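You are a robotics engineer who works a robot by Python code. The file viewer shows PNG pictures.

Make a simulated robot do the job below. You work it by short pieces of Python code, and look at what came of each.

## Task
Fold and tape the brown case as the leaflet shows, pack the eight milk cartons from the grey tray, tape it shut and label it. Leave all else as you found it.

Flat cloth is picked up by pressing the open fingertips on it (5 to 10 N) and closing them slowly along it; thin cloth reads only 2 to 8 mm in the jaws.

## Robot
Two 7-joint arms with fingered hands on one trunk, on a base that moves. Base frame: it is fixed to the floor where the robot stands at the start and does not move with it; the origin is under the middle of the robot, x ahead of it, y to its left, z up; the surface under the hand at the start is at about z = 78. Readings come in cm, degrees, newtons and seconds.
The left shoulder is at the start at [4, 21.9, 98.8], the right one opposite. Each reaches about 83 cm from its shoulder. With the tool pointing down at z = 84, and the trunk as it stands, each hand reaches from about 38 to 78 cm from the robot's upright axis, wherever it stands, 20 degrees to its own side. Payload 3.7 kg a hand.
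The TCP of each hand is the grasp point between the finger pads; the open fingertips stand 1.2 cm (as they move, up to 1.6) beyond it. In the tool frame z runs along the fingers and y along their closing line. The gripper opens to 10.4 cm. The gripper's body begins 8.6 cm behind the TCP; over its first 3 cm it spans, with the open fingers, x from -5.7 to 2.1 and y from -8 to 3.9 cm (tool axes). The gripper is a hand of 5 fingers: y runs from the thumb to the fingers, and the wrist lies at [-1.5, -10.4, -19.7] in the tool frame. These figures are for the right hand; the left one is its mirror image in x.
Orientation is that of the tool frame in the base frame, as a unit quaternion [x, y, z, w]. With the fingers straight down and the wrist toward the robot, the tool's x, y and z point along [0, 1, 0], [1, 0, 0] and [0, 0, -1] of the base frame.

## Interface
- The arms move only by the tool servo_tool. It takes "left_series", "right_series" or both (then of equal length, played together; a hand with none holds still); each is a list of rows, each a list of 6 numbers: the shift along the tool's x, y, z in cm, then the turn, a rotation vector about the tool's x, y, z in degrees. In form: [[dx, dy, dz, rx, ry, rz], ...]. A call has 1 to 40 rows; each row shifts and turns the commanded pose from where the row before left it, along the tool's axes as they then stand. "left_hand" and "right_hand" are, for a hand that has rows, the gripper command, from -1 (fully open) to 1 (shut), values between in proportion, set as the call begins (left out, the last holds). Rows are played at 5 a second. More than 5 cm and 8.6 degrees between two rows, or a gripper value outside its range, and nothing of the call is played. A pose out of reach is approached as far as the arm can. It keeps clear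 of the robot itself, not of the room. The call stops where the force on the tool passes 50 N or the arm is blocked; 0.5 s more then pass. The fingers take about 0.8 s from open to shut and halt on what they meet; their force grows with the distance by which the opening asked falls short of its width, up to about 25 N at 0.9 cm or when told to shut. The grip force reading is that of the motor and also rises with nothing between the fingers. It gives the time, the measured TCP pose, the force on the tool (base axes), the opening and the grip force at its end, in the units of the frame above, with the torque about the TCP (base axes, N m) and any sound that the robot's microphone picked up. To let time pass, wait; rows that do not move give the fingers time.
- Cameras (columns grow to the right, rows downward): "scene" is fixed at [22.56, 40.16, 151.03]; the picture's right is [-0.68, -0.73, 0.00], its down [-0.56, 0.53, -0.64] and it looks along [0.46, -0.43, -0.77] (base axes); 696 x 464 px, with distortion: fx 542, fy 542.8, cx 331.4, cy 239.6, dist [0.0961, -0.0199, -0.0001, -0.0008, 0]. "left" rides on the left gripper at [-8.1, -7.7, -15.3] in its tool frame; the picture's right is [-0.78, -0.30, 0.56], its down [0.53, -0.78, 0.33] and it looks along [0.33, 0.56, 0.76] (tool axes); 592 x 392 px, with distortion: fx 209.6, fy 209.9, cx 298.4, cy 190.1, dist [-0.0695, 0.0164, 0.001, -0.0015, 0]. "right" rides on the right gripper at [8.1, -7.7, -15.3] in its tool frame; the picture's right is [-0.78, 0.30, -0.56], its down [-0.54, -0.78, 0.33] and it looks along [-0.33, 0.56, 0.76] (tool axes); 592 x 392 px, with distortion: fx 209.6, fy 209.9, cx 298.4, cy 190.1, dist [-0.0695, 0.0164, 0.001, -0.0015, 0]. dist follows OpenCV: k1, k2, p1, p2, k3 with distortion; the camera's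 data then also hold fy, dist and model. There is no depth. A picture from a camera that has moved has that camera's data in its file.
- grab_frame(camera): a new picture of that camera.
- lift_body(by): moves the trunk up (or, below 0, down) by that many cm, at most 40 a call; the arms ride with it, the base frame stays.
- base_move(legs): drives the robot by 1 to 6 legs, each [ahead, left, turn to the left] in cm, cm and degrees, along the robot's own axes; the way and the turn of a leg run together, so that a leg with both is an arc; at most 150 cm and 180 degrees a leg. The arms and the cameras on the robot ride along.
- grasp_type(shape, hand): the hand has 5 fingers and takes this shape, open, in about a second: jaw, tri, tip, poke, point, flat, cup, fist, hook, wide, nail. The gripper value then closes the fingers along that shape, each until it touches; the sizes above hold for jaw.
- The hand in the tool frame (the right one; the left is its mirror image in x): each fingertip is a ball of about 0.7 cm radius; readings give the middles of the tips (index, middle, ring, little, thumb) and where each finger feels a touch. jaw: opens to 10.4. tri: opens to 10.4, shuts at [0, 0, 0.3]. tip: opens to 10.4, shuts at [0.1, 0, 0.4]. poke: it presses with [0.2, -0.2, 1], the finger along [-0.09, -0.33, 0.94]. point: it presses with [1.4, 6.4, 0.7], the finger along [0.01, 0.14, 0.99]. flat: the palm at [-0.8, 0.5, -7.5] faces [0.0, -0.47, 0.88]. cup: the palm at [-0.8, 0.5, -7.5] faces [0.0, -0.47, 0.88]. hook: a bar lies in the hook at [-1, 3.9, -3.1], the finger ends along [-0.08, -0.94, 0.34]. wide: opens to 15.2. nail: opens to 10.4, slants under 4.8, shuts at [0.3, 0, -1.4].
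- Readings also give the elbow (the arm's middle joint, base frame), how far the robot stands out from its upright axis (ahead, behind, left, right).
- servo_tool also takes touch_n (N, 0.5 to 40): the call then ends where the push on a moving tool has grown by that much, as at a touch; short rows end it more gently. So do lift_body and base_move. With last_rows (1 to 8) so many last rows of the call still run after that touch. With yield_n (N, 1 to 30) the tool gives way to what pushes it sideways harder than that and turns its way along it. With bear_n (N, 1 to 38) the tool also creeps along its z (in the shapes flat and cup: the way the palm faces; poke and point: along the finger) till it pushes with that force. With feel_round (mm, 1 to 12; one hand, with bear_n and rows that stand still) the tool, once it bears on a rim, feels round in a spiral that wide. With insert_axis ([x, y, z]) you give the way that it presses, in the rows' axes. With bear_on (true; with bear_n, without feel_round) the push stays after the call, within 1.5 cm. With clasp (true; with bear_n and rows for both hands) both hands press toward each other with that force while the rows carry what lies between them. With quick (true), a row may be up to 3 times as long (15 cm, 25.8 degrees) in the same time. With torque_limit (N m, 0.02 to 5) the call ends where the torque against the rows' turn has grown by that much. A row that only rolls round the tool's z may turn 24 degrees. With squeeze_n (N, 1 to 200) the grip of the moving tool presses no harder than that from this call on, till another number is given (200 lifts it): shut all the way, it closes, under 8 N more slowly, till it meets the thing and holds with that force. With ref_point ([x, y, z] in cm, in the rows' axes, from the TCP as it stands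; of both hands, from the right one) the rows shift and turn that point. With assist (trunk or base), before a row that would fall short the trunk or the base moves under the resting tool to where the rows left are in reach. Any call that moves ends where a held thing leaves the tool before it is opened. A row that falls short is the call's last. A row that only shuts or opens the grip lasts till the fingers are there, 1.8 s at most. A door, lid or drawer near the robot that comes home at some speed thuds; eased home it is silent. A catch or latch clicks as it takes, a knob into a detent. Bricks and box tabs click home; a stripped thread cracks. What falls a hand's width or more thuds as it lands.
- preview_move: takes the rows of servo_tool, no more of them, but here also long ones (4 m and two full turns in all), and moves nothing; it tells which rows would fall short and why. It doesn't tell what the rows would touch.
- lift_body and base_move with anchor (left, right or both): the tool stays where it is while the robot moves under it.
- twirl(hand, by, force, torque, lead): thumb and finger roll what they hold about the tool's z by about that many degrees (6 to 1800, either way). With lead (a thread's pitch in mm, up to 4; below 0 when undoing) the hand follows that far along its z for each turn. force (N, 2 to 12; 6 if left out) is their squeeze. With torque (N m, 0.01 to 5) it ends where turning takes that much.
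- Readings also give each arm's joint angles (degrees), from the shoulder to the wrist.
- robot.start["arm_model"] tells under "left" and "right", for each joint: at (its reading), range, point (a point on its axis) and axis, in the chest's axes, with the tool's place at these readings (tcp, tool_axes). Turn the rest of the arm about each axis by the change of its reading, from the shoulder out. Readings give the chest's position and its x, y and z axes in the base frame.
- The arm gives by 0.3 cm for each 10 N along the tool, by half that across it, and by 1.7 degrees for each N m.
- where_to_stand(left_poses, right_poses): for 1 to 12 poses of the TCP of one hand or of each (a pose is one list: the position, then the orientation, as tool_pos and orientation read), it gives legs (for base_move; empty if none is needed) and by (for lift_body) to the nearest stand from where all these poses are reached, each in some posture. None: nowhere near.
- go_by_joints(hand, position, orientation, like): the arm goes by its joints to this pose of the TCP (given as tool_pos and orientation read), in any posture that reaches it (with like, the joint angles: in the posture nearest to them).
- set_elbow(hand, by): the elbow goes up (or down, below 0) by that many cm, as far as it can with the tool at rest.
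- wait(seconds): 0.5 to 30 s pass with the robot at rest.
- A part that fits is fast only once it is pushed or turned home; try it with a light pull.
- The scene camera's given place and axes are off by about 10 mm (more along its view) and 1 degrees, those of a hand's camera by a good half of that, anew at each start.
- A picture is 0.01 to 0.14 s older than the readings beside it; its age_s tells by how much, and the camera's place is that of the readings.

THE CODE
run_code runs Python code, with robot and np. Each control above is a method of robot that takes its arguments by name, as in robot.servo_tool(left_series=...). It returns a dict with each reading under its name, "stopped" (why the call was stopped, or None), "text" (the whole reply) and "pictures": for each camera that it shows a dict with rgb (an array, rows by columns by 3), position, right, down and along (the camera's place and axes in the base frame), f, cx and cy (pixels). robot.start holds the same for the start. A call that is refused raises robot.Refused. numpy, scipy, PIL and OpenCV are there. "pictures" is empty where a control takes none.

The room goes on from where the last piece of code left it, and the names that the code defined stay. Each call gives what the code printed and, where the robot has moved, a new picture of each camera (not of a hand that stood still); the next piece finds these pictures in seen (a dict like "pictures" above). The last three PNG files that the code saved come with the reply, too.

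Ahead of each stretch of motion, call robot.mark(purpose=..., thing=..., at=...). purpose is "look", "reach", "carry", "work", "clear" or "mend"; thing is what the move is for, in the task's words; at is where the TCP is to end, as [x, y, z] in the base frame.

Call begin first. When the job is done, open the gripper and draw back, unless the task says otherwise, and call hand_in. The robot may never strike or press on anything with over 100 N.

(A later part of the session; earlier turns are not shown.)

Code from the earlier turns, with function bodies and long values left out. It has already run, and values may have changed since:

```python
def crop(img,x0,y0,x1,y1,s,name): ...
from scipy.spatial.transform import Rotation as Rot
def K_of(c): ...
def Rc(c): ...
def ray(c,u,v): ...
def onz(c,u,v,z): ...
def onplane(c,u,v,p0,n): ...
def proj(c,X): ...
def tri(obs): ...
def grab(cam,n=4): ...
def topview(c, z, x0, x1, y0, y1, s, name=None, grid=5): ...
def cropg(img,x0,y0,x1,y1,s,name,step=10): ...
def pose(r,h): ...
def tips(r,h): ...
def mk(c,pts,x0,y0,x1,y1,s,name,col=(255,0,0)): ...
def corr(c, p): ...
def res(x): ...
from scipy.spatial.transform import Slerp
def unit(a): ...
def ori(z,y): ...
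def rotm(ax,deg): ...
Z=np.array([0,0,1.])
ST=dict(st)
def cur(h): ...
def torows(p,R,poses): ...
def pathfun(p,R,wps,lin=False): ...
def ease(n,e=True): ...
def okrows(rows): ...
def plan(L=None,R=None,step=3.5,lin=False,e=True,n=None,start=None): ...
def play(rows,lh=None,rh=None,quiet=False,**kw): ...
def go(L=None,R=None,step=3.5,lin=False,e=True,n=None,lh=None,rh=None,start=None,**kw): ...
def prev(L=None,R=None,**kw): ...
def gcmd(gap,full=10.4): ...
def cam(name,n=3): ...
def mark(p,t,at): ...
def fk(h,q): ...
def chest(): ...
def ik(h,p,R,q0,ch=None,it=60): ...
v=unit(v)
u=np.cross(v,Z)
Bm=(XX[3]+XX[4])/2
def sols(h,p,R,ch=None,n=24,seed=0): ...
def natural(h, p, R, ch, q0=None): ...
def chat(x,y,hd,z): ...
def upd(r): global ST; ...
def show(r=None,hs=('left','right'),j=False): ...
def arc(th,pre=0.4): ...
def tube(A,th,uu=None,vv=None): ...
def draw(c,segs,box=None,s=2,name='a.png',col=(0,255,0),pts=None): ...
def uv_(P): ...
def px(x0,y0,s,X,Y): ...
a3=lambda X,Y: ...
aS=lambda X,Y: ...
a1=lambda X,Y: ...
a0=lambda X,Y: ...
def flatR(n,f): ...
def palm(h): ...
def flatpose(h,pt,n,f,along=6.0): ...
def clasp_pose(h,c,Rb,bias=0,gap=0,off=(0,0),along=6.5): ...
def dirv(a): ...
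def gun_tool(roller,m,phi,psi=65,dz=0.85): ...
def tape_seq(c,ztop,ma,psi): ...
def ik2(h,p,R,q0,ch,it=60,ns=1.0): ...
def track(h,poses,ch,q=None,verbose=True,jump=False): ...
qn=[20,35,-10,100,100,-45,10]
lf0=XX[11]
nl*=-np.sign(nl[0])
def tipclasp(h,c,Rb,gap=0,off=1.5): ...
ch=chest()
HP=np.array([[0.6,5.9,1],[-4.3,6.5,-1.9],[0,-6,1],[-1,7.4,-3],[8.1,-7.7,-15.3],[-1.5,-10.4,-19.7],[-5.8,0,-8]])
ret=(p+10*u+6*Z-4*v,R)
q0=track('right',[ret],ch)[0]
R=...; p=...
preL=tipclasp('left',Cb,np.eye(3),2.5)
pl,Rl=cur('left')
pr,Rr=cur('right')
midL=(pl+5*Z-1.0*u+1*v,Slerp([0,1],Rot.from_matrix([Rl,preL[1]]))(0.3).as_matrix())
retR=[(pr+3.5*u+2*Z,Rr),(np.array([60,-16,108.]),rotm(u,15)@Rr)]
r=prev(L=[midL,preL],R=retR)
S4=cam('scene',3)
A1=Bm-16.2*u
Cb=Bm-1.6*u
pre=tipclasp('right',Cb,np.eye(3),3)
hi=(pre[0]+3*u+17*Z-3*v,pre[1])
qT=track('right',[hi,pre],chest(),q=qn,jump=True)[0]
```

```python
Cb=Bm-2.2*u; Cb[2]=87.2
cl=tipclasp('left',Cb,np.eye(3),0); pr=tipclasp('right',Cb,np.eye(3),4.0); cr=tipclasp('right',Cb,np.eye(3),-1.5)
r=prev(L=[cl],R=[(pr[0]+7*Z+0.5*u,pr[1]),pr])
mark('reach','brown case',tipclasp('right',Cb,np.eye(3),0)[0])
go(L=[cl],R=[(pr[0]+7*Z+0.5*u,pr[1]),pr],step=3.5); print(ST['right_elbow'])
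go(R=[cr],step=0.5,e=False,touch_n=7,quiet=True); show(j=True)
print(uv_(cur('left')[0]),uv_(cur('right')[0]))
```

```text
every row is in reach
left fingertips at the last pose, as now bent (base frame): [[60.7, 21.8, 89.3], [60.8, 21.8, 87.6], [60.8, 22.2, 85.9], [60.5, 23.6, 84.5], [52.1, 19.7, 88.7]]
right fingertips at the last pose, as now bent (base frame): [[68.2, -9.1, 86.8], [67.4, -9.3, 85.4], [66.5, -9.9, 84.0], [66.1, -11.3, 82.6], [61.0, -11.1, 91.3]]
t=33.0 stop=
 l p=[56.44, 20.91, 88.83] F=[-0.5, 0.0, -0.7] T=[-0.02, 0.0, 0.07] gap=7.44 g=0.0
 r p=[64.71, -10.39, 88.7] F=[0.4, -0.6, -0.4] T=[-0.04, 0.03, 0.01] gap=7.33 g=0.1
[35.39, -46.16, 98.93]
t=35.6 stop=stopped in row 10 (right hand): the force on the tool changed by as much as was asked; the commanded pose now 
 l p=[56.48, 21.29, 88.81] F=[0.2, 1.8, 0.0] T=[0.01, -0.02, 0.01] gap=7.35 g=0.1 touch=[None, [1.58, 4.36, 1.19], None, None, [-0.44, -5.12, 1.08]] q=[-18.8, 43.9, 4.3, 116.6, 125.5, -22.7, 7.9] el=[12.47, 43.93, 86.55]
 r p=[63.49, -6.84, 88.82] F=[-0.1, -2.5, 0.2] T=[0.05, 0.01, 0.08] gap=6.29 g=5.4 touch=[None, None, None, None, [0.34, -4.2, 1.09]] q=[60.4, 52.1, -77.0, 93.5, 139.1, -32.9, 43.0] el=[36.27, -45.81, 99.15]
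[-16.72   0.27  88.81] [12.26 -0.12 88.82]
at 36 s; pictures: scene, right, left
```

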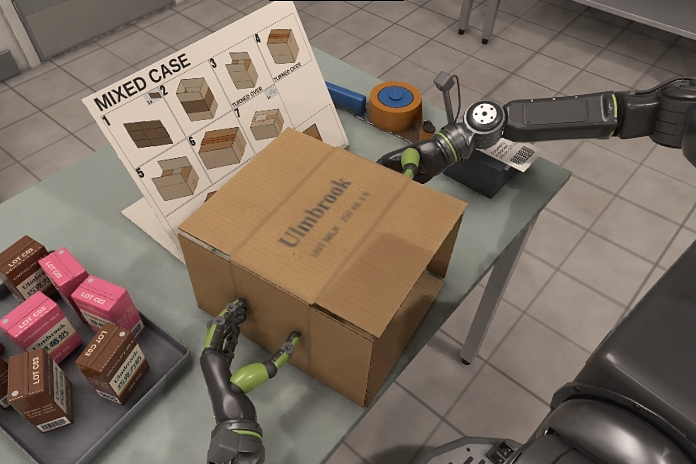

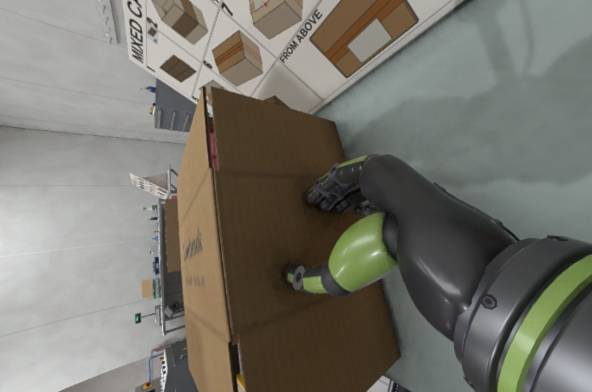

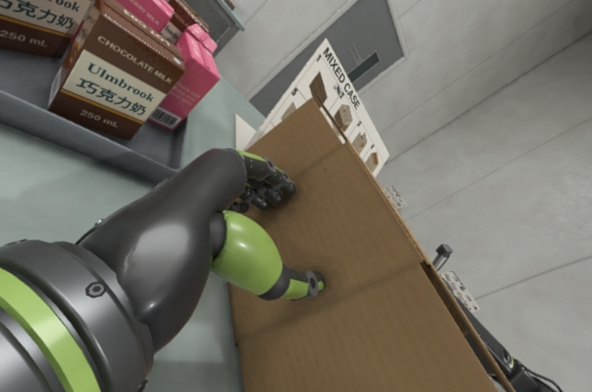

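```python
r=upd(robot.servo_tool(left_series=[[0,0,0.15,0,0,0]]*2,right_series=[[0,0,0.25,0,0,0]]*2)); show()
print(uv_(cur('left')[0]),uv_(cur('right')[0]),ST['right_fingertips'])
```

```text
t=36.9 stop=
 l p=[56.51, 21.35, 88.82] F=[-2.1, 7.9, 0.2] T=[0.0, 0.04, -0.14] gap=7.36 g=0.0 touch=[None, [1.49, 4.4, 1.16], None, None, [-0.27, -5.02, 1.11]]
 r p=[63.56, -6.64, 88.9] F=[1.7, -8.5, -0.2] T=[0.02, 0.04, 0.07] gap=7.35 g=0.1 touch=[[1.05, 4.8, 1.1], [-0.67, 4.3, 1.24], None, None, [0.42, -5.13, 1.11]]
[-16.78   0.31  88.82] [12.09 -0.   88.9 ] [[0.57, 4.45, 0.45], [-1.06, 4.26, 0.22], [-2.75, 4.39, 0.0], [-4.19, 4.68, -1.28], [0.18, -4.7, 0.22]]
at 37 s; pictures: scene, right
```

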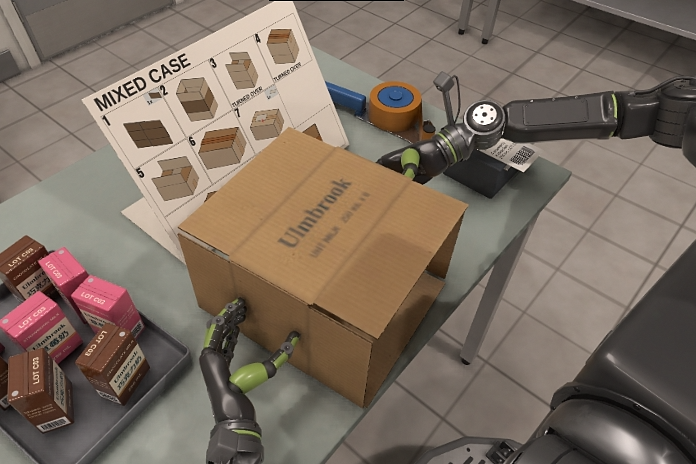

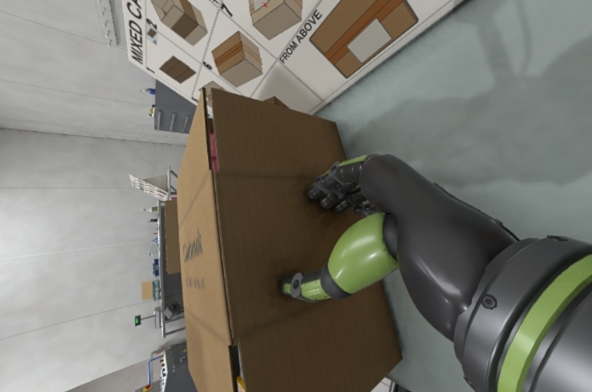

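```python
Cb=Bm-2.35*u; Cb[2]=87.2
def carry_rows(seq,c0):
    # seq: list of (centre,Rb) dense; rigid carry of both hands
    out={}
    for h in('left','right'):
        p,R=cur(h); out[h+'_series']=torows(p,R,[(c+Rb@(p-c0),Rb@R) for c,Rb in seq])
    return out
def standup(yaw,cf,n=20):
    seq=[(Cb+[0,0,0.6],np.eye(3)),(Cb+[0,0,1.8],np.eye(3))]
    for t in ease(n):
        a=np.radians(90*t); c=Cb+(np.array([cf[0],cf[1],0])-[Cb[0],Cb[1],0])*t
        c[2]=78+15.9*np.sin(a)+9.3*np.cos(a)+2.2-1.2*t
        seq.append((c,rotm(Z,yaw*t)@rotm(u,-90*t)))
    return seq
for yaw in(0,10,20):
    rows=carry_rows(standup(yaw,(59.5,4)),Cb); print(yaw,okrows(rows['left_series']),okrows(rows['right_series']),robot.preview_move(**rows)['text'])
```

```text
0 True True every row is in reach
left fingertips at the last pose, as now bent (base frame): [[58.1, 17.9, 90.1], [56.5, 17.5, 90.1], [54.7, 17.4, 90.0], [53.0, 18.4, 89.9], [57.4, 17.8, 99.0]]
right fingertips at the last pose, as now bent (base frame): [[62.5, -9.4, 90.8], [61.3, -9.8, 91.9], [60.0, -10.5, 92.7], [59.1, -12.1, 93.4], [67.2, -8.2, 98.6]]
10 True True right hand would fall short: row 21, 22 (row 21: joint 5, 6 at its end (1 is at the shoulder); short by 0.6 cm and 3.0 degrees; no clear posture reaches the last pose from here; it does with the base 10.0 cm ahead and 0.0 to the left; it does with the tool turned by [5.0, 2.0, -30.0] degrees about the base axes; with assist the robot looks for a place from which the rows are in reach)
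left fingertips at the last pose, as now bent (base frame): [[55.7, 17.4, 90.1], [54.1, 16.7, 90.1], [52.4, 16.4, 90.0], [50.6, 17.1, 89.9], [55.0, 17.2, 99.0]]
right fingertips at the last pose, as now bent (base frame): [[64.8, -8.6, 90.8], [63.7, -9.2, 91.9], [62.6, -10.1, 92.7], [61.9, -11.8, 93.4], [69.2, -6.6, 98.6]]
20 True True right hand would fall short: row 18, 19, 20, 21, 22 (row 18: joint 5, 6 at its end (1 is at the shoulder); short by 0.7 cm and 5.0 degrees; no clear posture reaches the last pose from here; it does with the base 10.0 cm ahead and 0.0 to the left; with assist the robot looks for a place from which the rows are in reach)
left fingertips at the last pose, as now bent (base frame): [[53.3, 16.6, 90.1], [51.9, 15.6, 90.1], [50.3, 15.0, 90.0], [48.4, 15.3, 89.9], [52.8, 16.3, 99.0]]
right fingertips at the last pose, as now bent (base frame): [[67.0, -7.4, 90.8], [66.0, -8.3, 91.9], [65.0, -9.3, 92.7], [64.7, -11.1, 93.4], [71.0, -4.7, 98.6]]
at 37 s; pictures: scene
```

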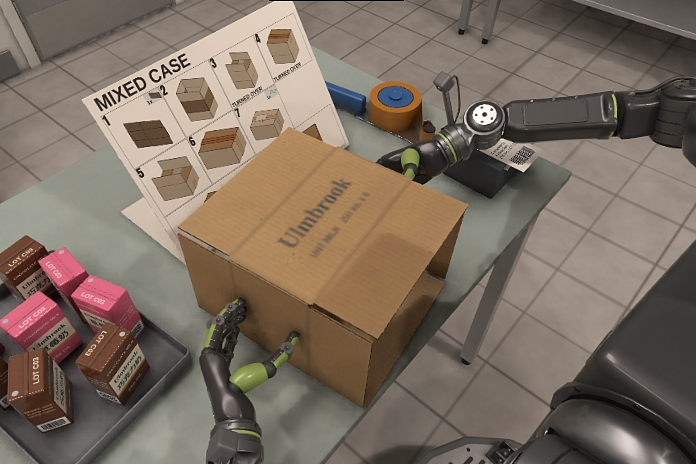

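```python
rows=carry_rows(standup(0,(58.8,4),n=18),Cb)
mark('carry','brown case',[62.5,-10,94])
play(rows); show(j=True)
```

```text
t=42.0 stop=
 l p=[56.71, 18.36, 94.43] F=[-3.1, 9.5, -0.4] T=[0.02, -0.03, -0.06] gap=7.29 g=0.6 touch=[[-1.03, 4.68, 1.09], [1.16, 4.35, 1.06], None, None, [-0.25, -4.96, 1.11]]
 r p=[64.04, -9.66, 94.69] F=[2.6, -9.4, -0.5] T=[0.06, 0.04, -0.01] gap=7.34 g=0.1 touch=[None, [-0.78, 4.37, 1.21], None, None, [0.33, -5.02, 1.14]]
t=42.0 stop=
 l p=[56.71, 18.36, 94.43] F=[-3.1, 9.5, -0.4] T=[0.02, -0.03, -0.06] gap=7.29 g=0.6 touch=[[-1.03, 4.68, 1.09], [1.16, 4.35, 1.06], None, None, [-0.25, -4.96, 1.11]] q=[-44.7, 108.3, 28.2, 116.5, 150.5, -36.1, 103.8] el=[26.82, 51.7, 115.89]
 r p=[64.04, -9.66, 94.69] F=[2.6, -9.4, -0.5] T=[0.06, 0.04, -0.01] gap=7.34 g=0.1 touch=[None, [-0.78, 4.37, 1.21], None, None, [0.33, -5.02, 1.14]] q=[86.3, 31.6, -92.8, 54.2, 148.3, -100.7, 118.5] el=[45.97, -36.94, 107.45]
at 42 s; pictures: scene, right, left
```

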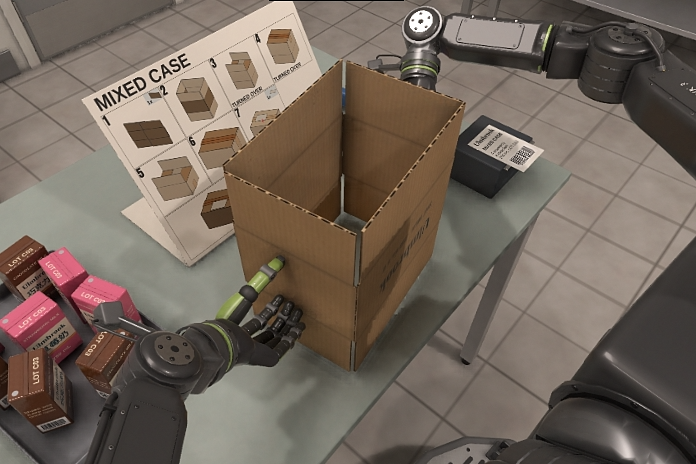

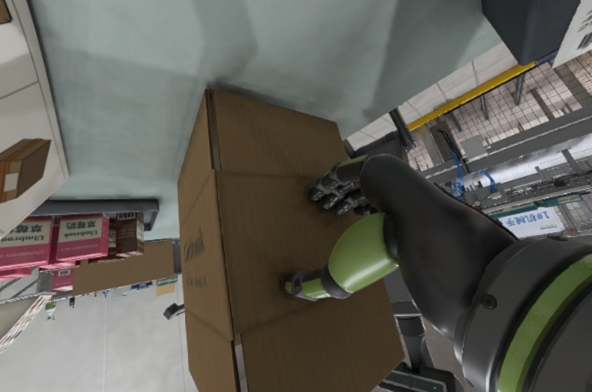

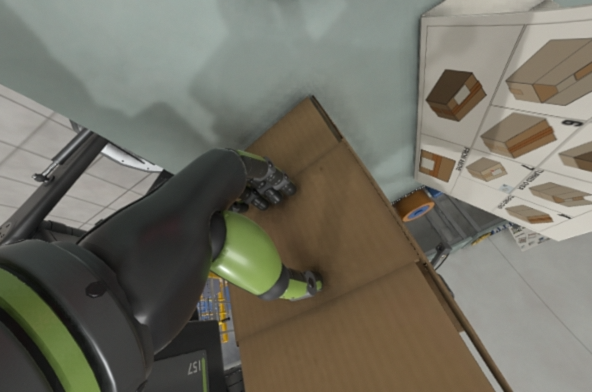

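```python
pl,Rl=cur('left'); pr,Rr=cur('right')
mark('carry','brown case',pr-0.9*Z)
go(L=[(pl-1.5*Z,Rl)],R=[(pr-1.5*Z,Rr)],step=0.25,e=False,touch_n=2)
S5=cam('scene',3); cropg(S5['rgb'],200,40,490,390,3,'a.png');
```

```text
t=43.5 stop=stopped in row 5 (left hand): the force on the tool changed by as much as was asked; the commanded pose now li
 l p=[56.68, 18.24, 93.55] F=[-0.3, 2.7, 0.3] T=[0.09, -0.02, 0.02] gap=7.3 g=0.6 touch=[None, [1.04, 4.47, 1.08], None, None, [-0.24, -4.98, 1.07]]
 r p=[64.01, -9.77, 93.85] F=[0.7, -2.9, -0.8] T=[0.07, 0.06, -0.07] gap=7.36 g=0.1 touch=[None, [-0.75, 4.47, 1.17], None, None, [0.45, -5.05, 1.09]]
at 44 s; pictures: scene, right, left, a.png
```

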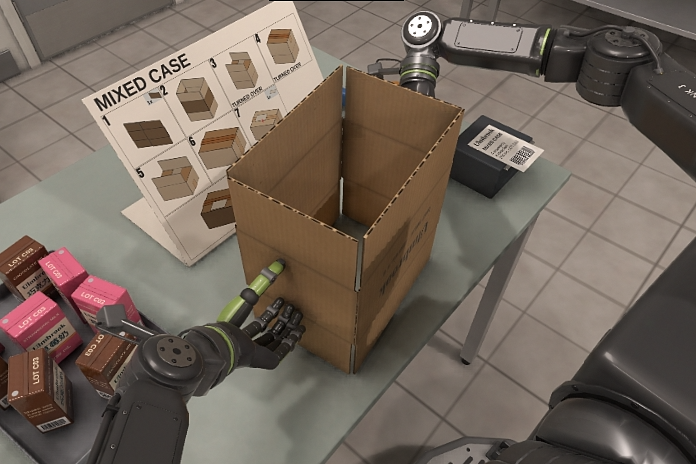

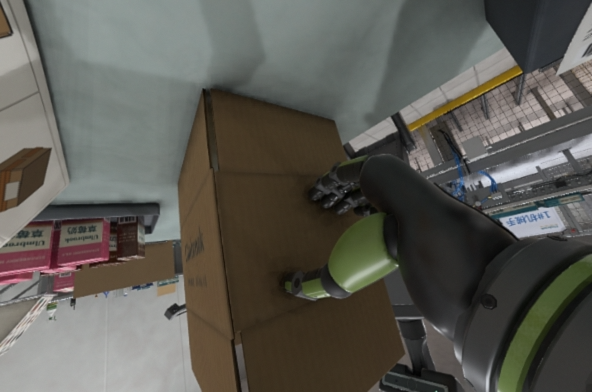

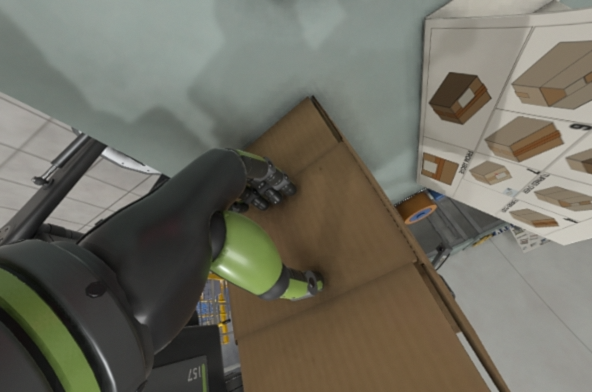

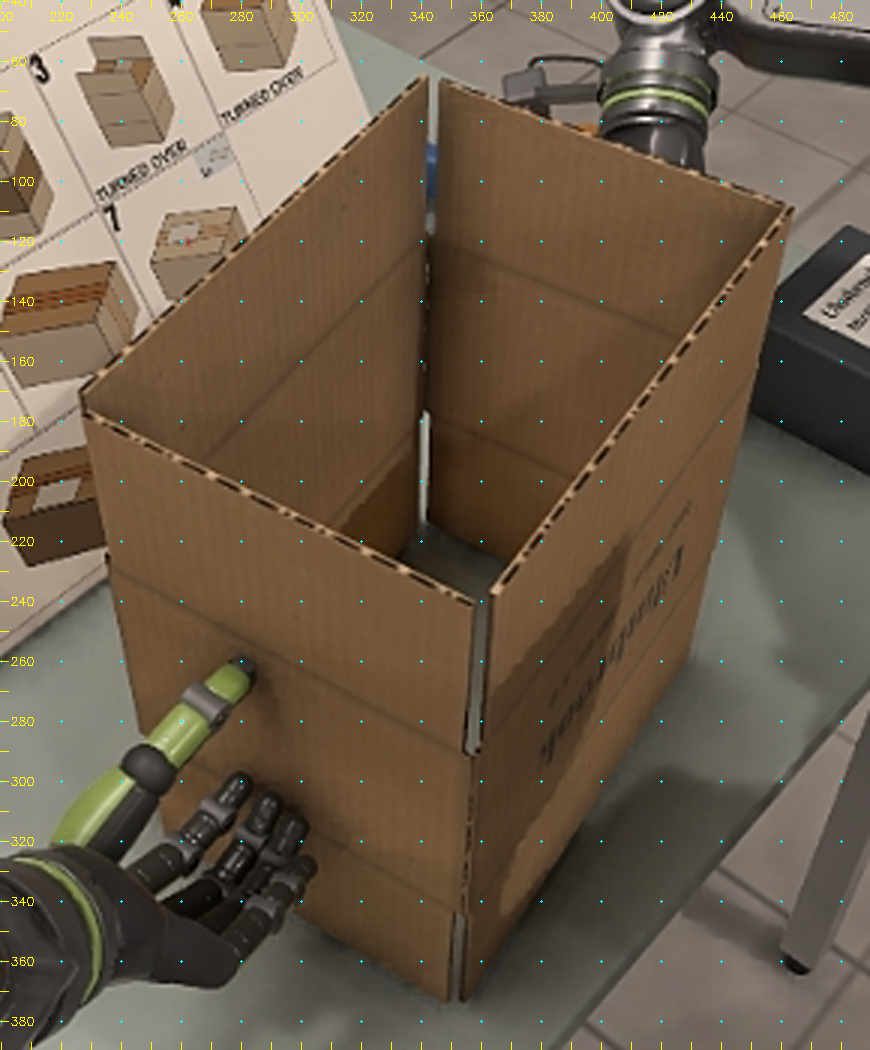

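```python
for z in(109.2,109.5,109.8):
    T=np.array([onz(S5,a,b,z) for a,b in((361,240.5),(226,173),(344,65),(464,108))])
    print(z,T[:,:2].round(1).tolist(),[np.linalg.norm(T[i]-T[(i+1)%4]).round(2) for i in range(4)],np.degrees(np.arccos(unit(T[1]-T[0])@unit(T[3]-T[0]))).round(1))
print(onz(S5,351.5,373.5,78),onz(S5,430,258,78),onz(S5,246,284,78))
L5=cam('left',2); R5=cam('right',2)
print(tri([(S5,246,284),(L5,311,95)]),onz(L5,311,95,78),onz(R5,205,89,78),onz(R5,336,120,78))
```

```text
109.2 [[46.4, 14.3], [64.0, 18.7], [70.8, -6.3], [53.2, -10.9]] [np.float64(18.19), np.float64(25.88), np.float64(18.14), np.float64(26.15)] 88.7
109.5 [[46.2, 14.5], [63.8, 18.8], [70.4, -6.0], [53.0, -10.6]] [np.float64(18.07), np.float64(25.7), np.float64(18.01), np.float64(25.97)] 88.7
109.8 [[46.0, 14.7], [63.5, 19.0], [70.1, -5.7], [52.8, -10.2]] [np.float64(17.94), np.float64(25.52), np.float64(17.88), np.float64(25.79)] 88.7
[46.80027582 14.02328783 78.        ] [ 53.10571001 -10.96109417  78.        ] [70.25648037 15.82389699 78.        ]
(array([64.84274161, 19.60289858, 83.17164641]), [np.float64(2.3894166162919284), np.float64(2.389416616291921)]) [64.23902856 18.45079934 78.        ] [70.93834033 -6.09049476 78.        ] [ 53.09014402 -11.08933245  78.        ]
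at 44 s; pictures: none, as the robot has not moved
```

```python
Cc=np.array([58.7,3.9,0]); a0=-75.5
def pinch(h,ang_pos,ang_wall,sy,tilt,z=106.5,c=Cc,r=13.05):
    s=1 if h=='right' else -1; un=dirv(ang_wall)
    R=rotm(un,tilt)@ori(-Z,sy*un)
    p=np.array([c[0],c[1],z])+s*r*dirv(ang_pos)
    return p,R
print(pinch('right',a0,a0,1,25)[1][:,2])
for bx,zc in((6,122),(10,122)):
    ch=chat(bx,0.2,0,zc); print('==',bx,zc)
    for h,sy,tilt in(('left',1,25),('left',-1,25),('left',1,0),('right',1,25),('right',-1,35)):
        print(h,sy,tilt)
        track(h,[pinch(h,a0,a0,sy,tilt),pinch(h,a0,a0+45,sy,tilt),pinch(h,a0+45,a0+45,sy,tilt),pinch(h,a0+45,a0+45,sy,tilt,z=95,r=8)],ch,q=[40,40,-20,100,80,-80,(-40 if (sy==1)==(h=='left') else 110)],jump=True)
```

```text
[ 0.40915687  0.10581516 -0.90630779]
== 6 122
left 1 25
l [ 55.  17. 106.] [ 59.  50. -45. 114.  74. -73. -30.] 0.0 el [ 29.  45. 112.] wr [ 46.  25. 125.]
l [ 55.  17. 106.] [ 72.  42. -63. 121.  45. -93.  27.] 0.0 el [ 34.  42. 116.] wr [ 43.  16. 125.]
l [ 47.  11. 106.] [  87.   35.  -80.  133.   50. -100.   52.] 0.0 el [ 37.  39. 121.] wr [ 35.  10. 125.]
l [52.  8. 95.] [ 76.  31. -93. 120.  31. -87.  53.] 0.0 el [ 37.  36. 115.] wr [ 39.   7. 114.]
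left -1 25
l [ 55.  17. 106.] [ 103.   21. -103.   99.   78. -113.  170.] 5.9 el [ 39.  32. 129.] wr [ 48.   4. 124.]
l [ 55.  17. 106.] [ 129.  -14. -145.   73.  149.  -93.  170.] 17.5 el [ 35.  13. 140.] wr [ 54.  -4. 127.]
l [ 47.  11. 106.] [ 143.  -21. -145.   86.  162.  -86.  170.] 19.6 el [ 29.  10. 144.] wr [ 46.  -7. 128.]
l [52.  8. 95.] [ 124.  -21. -145.   72.  162.  -82.  170.] 20.9 el [ 35.  10. 137.] wr [ 51.  -9. 121.]
left 1 0
l [ 55.  17. 106.] [ 70.  45. -52.  93.  96. -82. -32.] 0.0 el [ 32.  43. 115.] wr [ 54.  27. 126.]
l [ 55.  17. 106.] [ 73.  51. -61. 112.  70. -76.  26.] 0.0 el [ 31.  45. 117.] wr [ 47.  23. 126.]
l [ 47.  11. 106.] [ 77.  48. -67. 129.  65. -81.  47.] 0.0 el [ 32.  44. 118.] wr [ 39.  17. 126.]
l [52.  8. 95.] [ 65.  42. -75. 117.  48. -69.  45.] 0.0 el [ 33.  42. 112.] wr [ 44.  15. 115.]
right 1 25
r [ 62.  -9. 106.] [ 102.   16. -102.   92.   64. -103.  157.] 0.0 el [ 40. -28. 128.] wr [ 50.  -1. 124.]
r [ 62.  -9. 106.] [ 96.  36. -94. 107.  52. -76. 116.] 0.0 el [ 37. -39. 125.] wr [ 48. -12. 124.]
r [ 70.  -3. 106.] [ 90.  20. -87.  81.  50. -74. 106.] 0.0 el [ 40. -31. 122.] wr [ 56.  -6. 124.]
r [66. -0. 95.] [ 75.  18. -87.  88.  33. -75. 115.] 0.0 el [ 40. -30. 114.] wr [ 52.  -3. 112.]
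right -1 35
r [ 62.  -9. 106.] [ 62.  34. -45.  93.  84. -72. -71.] 0.0 el [ 35. -38. 111.] wr [ 55. -21. 124.]
r [ 62.  -9. 106.] [  76.   23.  -54.   55.  111. -100. -126.] 0.0 el [ 39. -33. 116.] wr [ 66. -23. 124.]
r [ 70.  -3. 106.] [  90.   -3.  -59.    4.  108. -101. -148.] 2.3 el [ 42. -22. 121.] wr [ 70. -17. 124.]
r [66. -0. 95.] [  80.   -6.  -53.    4.   99.  -95. -155.] 0.8 el [ 41. -17. 118.] wr [ 70. -14. 112.]
== 10 122
left 1 25
l [ 55.  17. 106.] [ 57.  54. -43. 123.  74. -73. -25.] 0.0 el [ 31.  47. 112.] wr [ 46.  25. 125.]
l [ 55.  17. 106.] [ 73.  45. -65. 129.  46. -96.  33.] 0.0 el [ 37.  43. 116.] wr [ 43.  16. 125.]
l [ 47.  11. 106.] [  92.   35.  -85.  140.   53. -102.   61.] 0.0 el [ 41.  38. 123.] wr [ 35.  10. 125.]
l [52.  8. 95.] [  81.   30. -100.  128.   32.  -91.   62.] 0.0 el [ 42.  36. 117.] wr [ 39.   7. 114.]
left -1 25
l [ 55.  17. 106.] [ 108.   22. -107.  109.   85. -113.  170.] 8.4 el [ 43.  32. 131.] wr [ 48.   4. 124.]
l [ 55.  17. 106.] [ 140.  -20. -145.   87.  159.  -85.  170.] 20.7 el [ 34.  10. 144.] wr [ 51.  -7. 126.]
l [ 47.  11. 106.] [ 149.  -21. -145.   94.  162.  -82.  170.] 17.5 el [ 30.  10. 146.] wr [ 48.  -6. 129.]
l [52.  8. 95.] [ 130.  -21. -145.   82.  162.  -75.  170.] 19.6 el [ 37.  10. 140.] wr [ 52.  -8. 122.]
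left 1 0
l [ 55.  17. 106.] [ 67.  50. -50. 104.  97. -81. -27.] 0.0 el [ 34.  45. 115.] wr [ 54.  27. 126.]
l [ 55.  17. 106.] [ 71.  55. -59. 121.  69. -77.  32.] 0.0 el [ 33.  47. 117.] wr [ 47.  23. 126.]
l [ 47.  11. 106.] [ 78.  50. -66. 137.  65. -83.  53.] 0.0 el [ 35.  45. 118.] wr [ 39.  17. 126.]
l [52.  8. 95.] [ 65.  44. -77. 126.  44. -72.  51.] 0.0 el [ 36.  43. 112.] wr [ 44.  15. 115.]
right 1 25
r [ 62.  -9. 106.] [ 107.   16. -107.  102.   70. -102.  166.] 0.0 el [ 44. -29. 131.] wr [ 50.  -1. 124.]
r [ 62.  -9. 106.] [100.  38. -99. 116.  53. -78. 123.] 0.0 el [ 40. -40. 126.] wr [ 48. -12. 124.]
r [ 70.  -3. 106.] [ 93.  23. -91.  92.  51. -77. 113.] 0.0 el [ 44. -32. 124.] wr [ 56.  -6. 124.]
r [66. -0. 95.] [ 76.  21. -90.  97.  33. -79. 122.] 0.0 el [ 43. -31. 115.] wr [ 52.  -3. 112.]
right -1 35
r [ 62.  -9. 106.] [ 59.  38. -45. 103.  84. -71. -65.] 0.0 el [ 37. -40. 110.] wr [ 55. -21. 124.]
r [ 62.  -9. 106.] [  72.   29.  -53.   71.  113.  -96. -118.] 0.0 el [ 41. -36. 114.] wr [ 66. -23. 124.]
r [ 70.  -3. 106.] [  84.    6.  -58.   27.  109. -100. -136.] 0.0 el [ 46. -24. 120.] wr [ 74. -17. 124.]
r [66. -0. 95.] [  67.   13.  -59.   50.  105.  -87. -131.] 0.0 el [ 43. -27. 111.] wr [ 69. -14. 112.]
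at 44 s; pictures: none, as the robot has not moved
```

```python
pl,Rl=cur('left'); pr,Rr=cur('right')
mark('clear','brown case',pr+5*u+2*Z)
go(L=[(pl-2.5*u,Rl),(pl-5*u+2*Z,Rl)],R=[(pr+2.5*u,Rr),(pr+5*u+2*Z-2*v,Rr)],step=3,quiet=True)
mark('reach','short bottom flaps',[62,-9,106.5])
upd(robot.lift_body(by=12))
upd(robot.base_move(legs=[[-6,0,0]])); show(j=True); print(ST['robot x, y, heading'],ST['chest position'],ST['trunk travel left (down, up)'])
S6=cam('scene',3); cropg(S6['rgb'],200,40,490,390,3,'a.png');
```

```text
t=48.2 stop=
 l p=[49.31, 22.87, 107.8] F=[0.7, 0.3, -0.4] T=[-0.01, 0.03, -0.03] gap=7.39 g=0.1 q=[-32.7, 98.2, 22.7, 114.4, 143.0, -48.6, 107.7] el=[16.29, 53.22, 124.49]
 r p=[57.29, -14.93, 108.04] F=[-0.1, -0.3, -0.5] T=[0.02, -0.02, 0.02] gap=7.2 g=0.0 q=[87.8, 36.9, -92.7, 53.9, 148.0, -106.3, 116.7] el=[38.47, -39.5, 119.82]
[7.62, -0.04, 0.1] [8.03, 0.02, 120.82] [-44.6, 2.5]
at 48 s; pictures: scene, right, left, a.png
```

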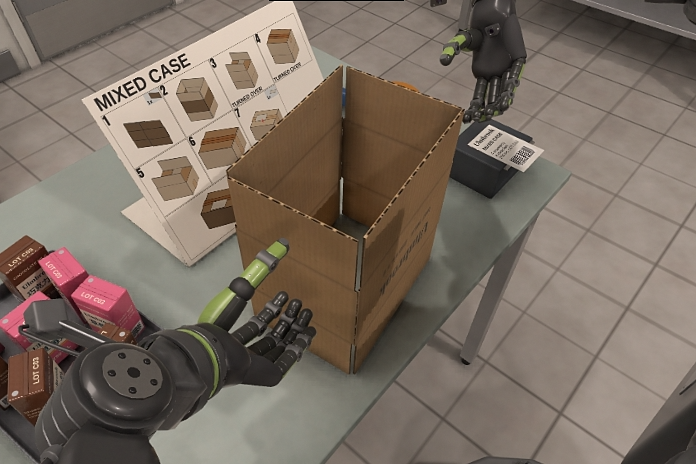

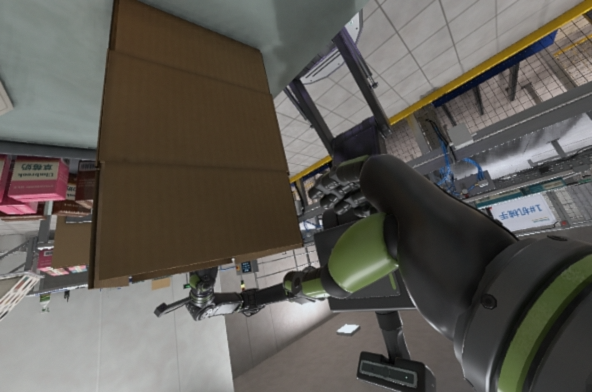

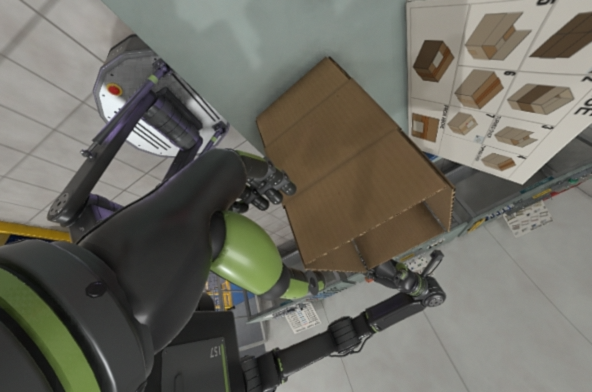

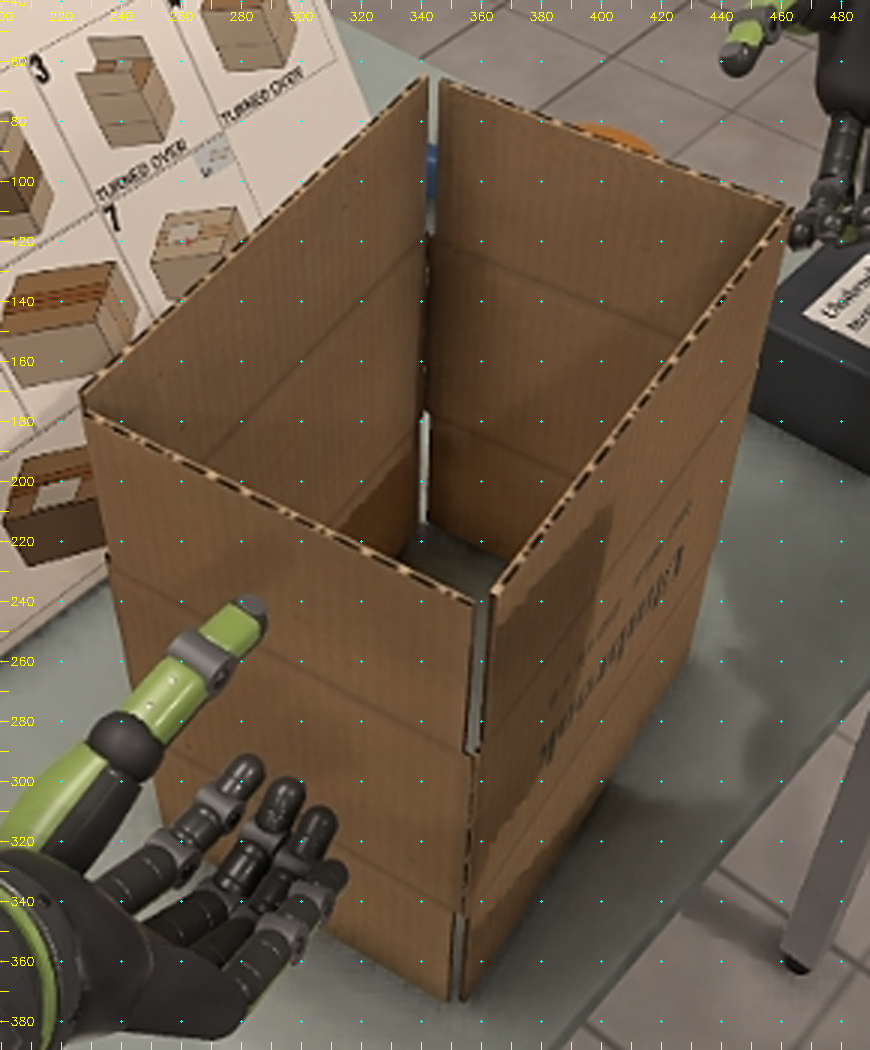

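```python
def slerpR(R1_,R2_,t): return Slerp([0,1],Rot.from_matrix([R1_,R2_]))(t).as_matrix()
pl,Rl=cur('left'); pr,Rr=cur('right')
a0=-75.3
tl=pinch('left',a0,a0,1,0); tr=pinch('right',a0,a0,1,10)
WL=[(np.array([51,24,113.5]),ori(0.6*u-0.8*Z,v)),(tl[0]+7*Z-1.5*u,slerpR(ori(0.6*u-0.8*Z,v),tl[1],0.85)),(tl[0]+4.5*Z,tl[1])]
WR=[(np.array([59,-15,114]),slerpR(Rr,tr[1],0.45)),(tr[0]+7*Z+1.5*u,slerpR(Rr,tr[1],0.9)),(tr[0]+4.5*Z,tr[1])]
cf=np.array([60,3,0.])
def yawseq(t):
    c=Cc+(cf-Cc)*t; return [pinch(h,a0+45*t,a0+45*t,1,tt,107,c) for h,tt in(('left',0),('right',10))]
rows=plan(WL+[tl]+[yawseq(t)[0] for t in(.5,1)],WR+[tr]+[yawseq(t)[1] for t in(.5,1)],step=4.9,e=False); print(len(rows['left_series']))
print(robot.preview_move(**{k:v_[:40] for k,v_ in rows.items()})['text'])
```

```text
30
every row is in reach
left fingertips at the last pose, as now bent (base frame): [[52.2, 6.9, 106.5], [53.0, 8.3, 106.6], [54.0, 9.8, 106.9], [54.8, 10.9, 108.3], [44.8, 11.9, 106.6]]
right fingertips at the last pose, as now bent (base frame): [[75.4, -5.3, 106.6], [74.5, -6.7, 106.3], [73.8, -8.2, 106.4], [73.1, -9.8, 107.5], [67.6, -1.4, 106.6]]
at 48 s; pictures: scene
```

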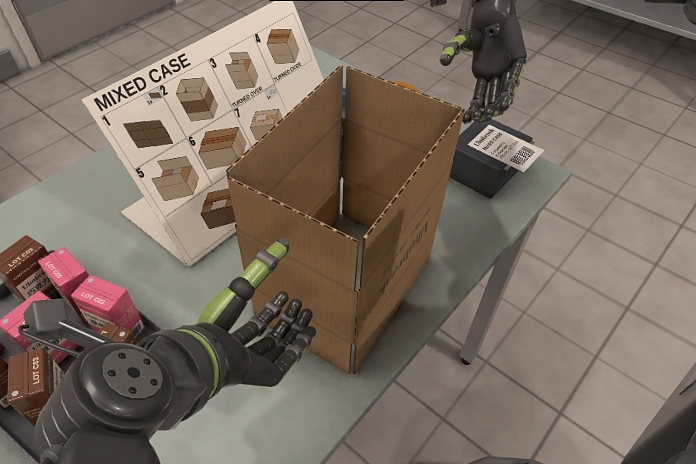

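```python
mark('reach','short bottom flaps',tr[0])
go(L=WL+[tl],R=WR+[tr],step=4.5,lh=gcmd(5),rh=gcmd(5),quiet=True); show(j=True)
```

```text
t=55.0 stop=
 l p=[55.29, 16.71, 106.24] F=[-0.8, 1.2, 0.8] T=[-0.02, 0.01, 0.01] gap=4.94 g=0.1 q=[-58.5, 130.2, 56.3, 99.8, 133.9, -49.1, -44.9] el=[31.26, 45.28, 131.32]
 r p=[61.97, -8.77, 106.62] F=[-0.3, 0.4, -0.5] T=[0.01, 0.0, -0.01] gap=4.96 g=0.1 q=[115.1, 8.9, -115.7, 84.2, 88.8, -97.8, 146.5] el=[40.94, -24.99, 133.73]
at 55 s; pictures: scene, right, left
```

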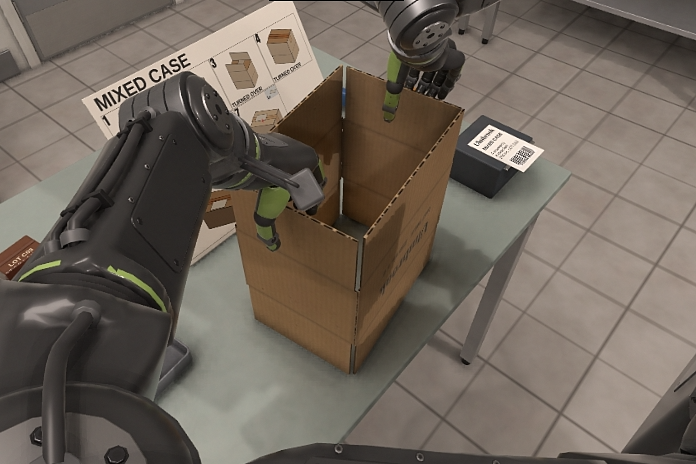

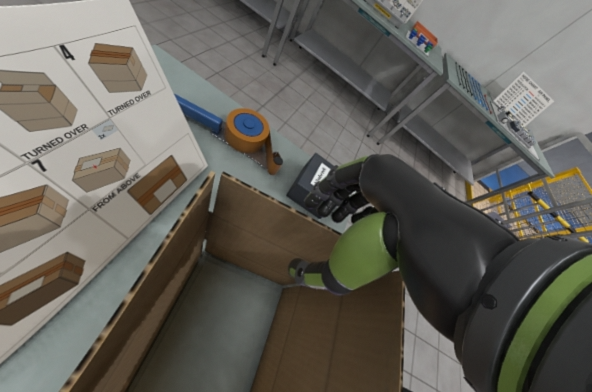

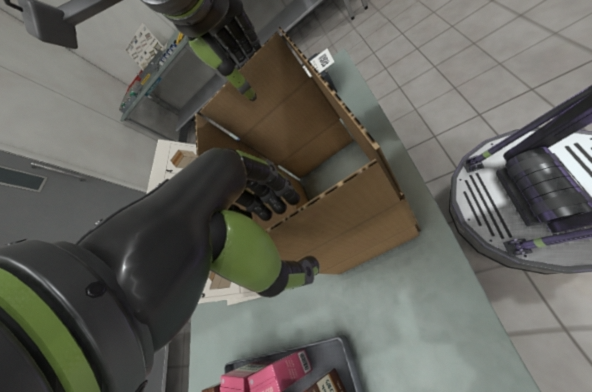

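```python
mark('carry','brown case',yawseq(1)[1][0])
upd(robot.set_elbow(hand='left',by=-18)); show(j=True,hs=['left'])
upd(robot.servo_tool(left_series=[[0]*6],right_series=[[0]*6],left_hand=1,right_hand=1,squeeze_n=9)); show()
```

```text
t=55.7 stop=
 l p=[55.36, 16.78, 106.28] F=[-0.3, 0.3, -0.7] T=[0.02, 0.01, 0.0] gap=4.94 g=0.0 q=[-62.2, 128.8, 61.8, 99.8, 129.9, -51.5, -42.3] el=[31.16, 45.43, 130.09]
  left hand out of reach, approached as far as the arm can: row 1
t=58.4 stop=
 l p=[55.32, 16.74, 106.27] F=[0.3, -0.5, 0.2] T=[0.03, -0.03, -0.12] gap=0.04 g=9.7 touch=[[-0.44, -0.15, 0.4], [1.11, -0.2, 0.4], None, [4.27, -0.05, -1.11], [-0.05, -0.63, 0.28]]
 r p=[61.98, -8.74, 106.63] F=[0.6, 0.3, -0.3] T=[0.0, -0.01, 0.12] gap=0.01 g=9.0 touch=[[0.68, -0.11, 0.4], [-1.0, -0.11, 0.23], [-2.7, -0.26, 0.07], [-4.3, -0.28, -1.18], [-0.03, -0.43, 0.25]]
  left_mean force: [-0.11, -0.22, 0.15]
  right_mean force: [-0.2, -0.04, 0.29]
at 58 s; pictures: scene, right, left
```

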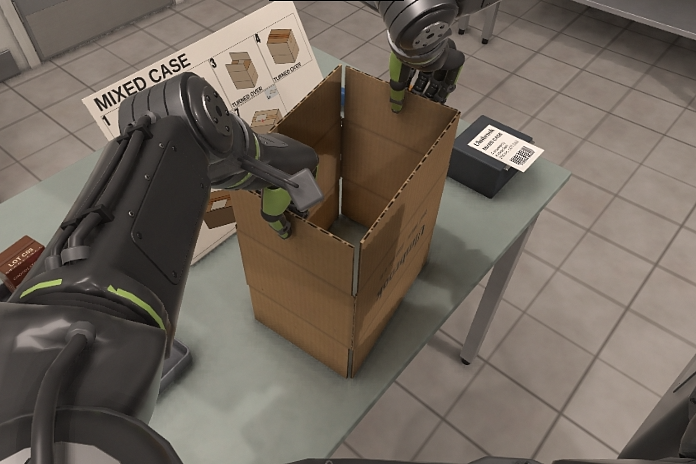

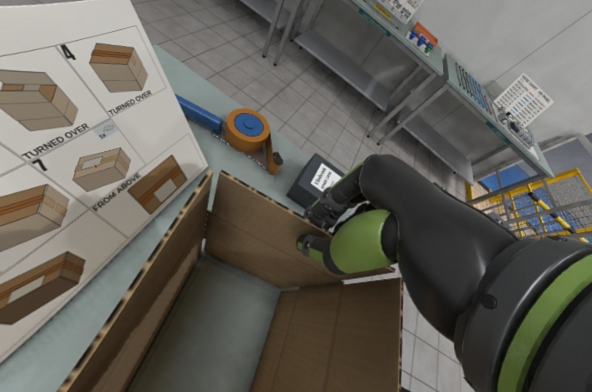

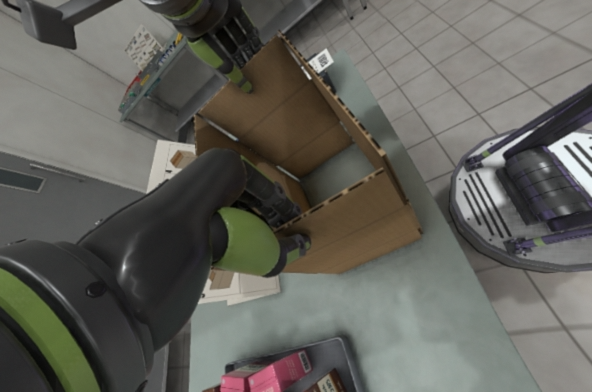

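```python
c0=(cur('left')[0]+cur('right')[0])/2; print(c0)
seq=[(c0+0.4*Z,np.eye(3))]
for t in ease(10):
    c=c0+(np.array([60,3,c0[2]])-c0)*t+(0.5*(1-t**4))*Z
    seq.append((c,rotm(Z,45*t)))
rows=carry_rows(seq,c0); r=robot.preview_move(**rows); print(r['text'])
if 'fall short' not in r['text']:
    play(rows,quiet=True); show(j=True)
```

```text
[ 58.65   4.   106.45]
every row is in reach
left fingertips at the last pose, as now bent (base frame): [[48.7, 8.8, 106.1], [49.6, 10.2, 106.1], [50.7, 11.6, 106.5], [51.2, 13.0, 107.7], [47.8, 10.0, 106.1]]
right fingertips at the last pose, as now bent (base frame): [[72.1, -3.4, 106.2], [71.4, -4.8, 106.0], [70.3, -6.3, 105.9], [69.5, -7.7, 106.9], [70.6, -3.2, 106.1]]
t=61.1 stop=
 l p=[48.78, 9.33, 106.49] F=[-0.8, -0.2, -0.8] T=[0.0, 0.03, -0.13] gap=0.0 g=9.3 touch=[[-0.62, -0.22, 0.28], [1.06, -0.12, 0.36], [2.79, 0.03, 0.0], [4.33, 0.0, -1.12], [-0.11, -0.48, 0.24]] q=[-40.9, 142.6, 45.8, 130.5, 75.5, -38.2, 67.8] el=[30.4, 40.15, 139.49]
 r p=[71.57, -3.79, 106.56] F=[0.9, -0.1, 2.4] T=[-0.02, -0.02, 0.11] gap=0.01 g=9.0 touch=[[0.63, -0.08, 0.44], [-0.93, -0.07, 0.32], [-2.8, -0.2, 0.12], None, [0.06, -0.41, 0.27]] q=[110.3, 9.7, -114.0, 72.3, 76.6, -70.0, 100.2] el=[41.73, -25.6, 131.22]
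at 61 s; pictures: scene, right, left
```

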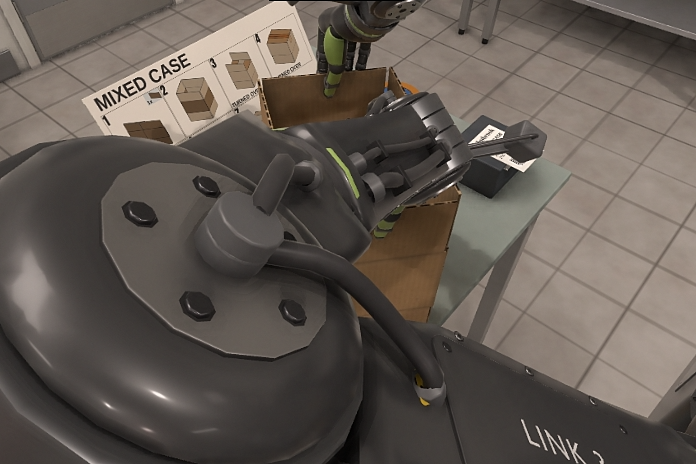

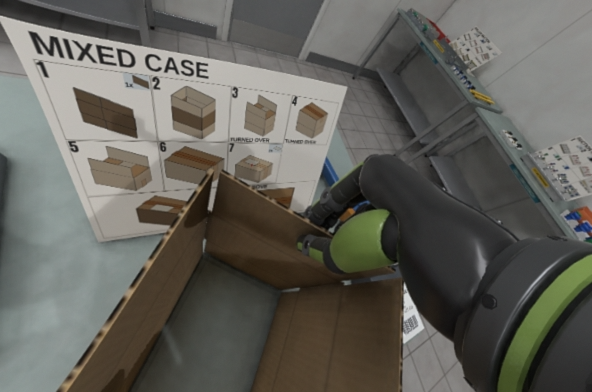

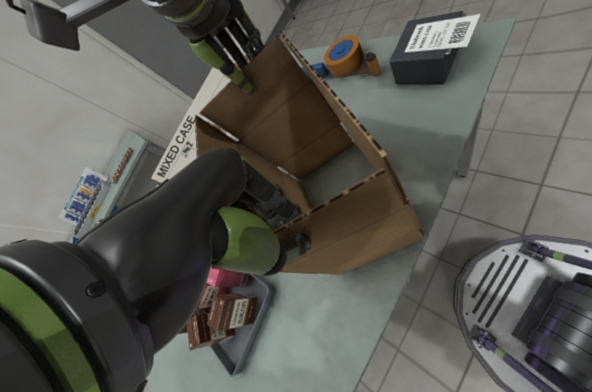

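```python
def boxsegs(c,ang,z0=78.0,fl=(0,0,0,0),low=True,L=26.1,W=18.0):
    # standing case; z0 = level of the lower creases minus flap if low
    e1=dirv(ang); e2=dirv(ang+90); c=np.array([c[0],c[1],0.])
    zb=z0+(9.35 if low else 0.15); zt=zb+12.7
    co=[c-L/2*e1-W/2*e2,c+L/2*e1-W/2*e2,c+L/2*e1+W/2*e2,c-L/2*e1+W/2*e2]; segs=[]
    for i in range(4):
        a,b=co[i],co[(i+1)%4]; n=np.cross(Z,unit(b-a))
        segs+=[(a+zb*Z,b+zb*Z),(a+zt*Z,b+zt*Z),(a+z0*Z,a+zt*Z)]
        if low: segs.append((a+z0*Z,b+z0*Z))
        if fl[i] is not None:
            d=9.2*(np.cos(np.radians(fl[i]))*Z+np.sin(np.radians(fl[i]))*n); t=0.45*unit(b-a)
            segs+=[(a+t+zt*Z,a+t+zt*Z+d),(b-t+zt*Z,b-t+zt*Z+d),(a+t+zt*Z+d,b-t+zt*Z+d)]
    return segs
L7=cam('left',2); R7=cam('right',2)
cB=np.array([60.0,2.9]); aB=-30.3
draw(L7,boxsegs(cB,aB),(170,10,450,300),4,'a.png'); draw(R7,boxsegs(cB,aB),(50,140,430,392),3,'b.png');
```

```text
at 61 s; pictures: a.png, b.png
```

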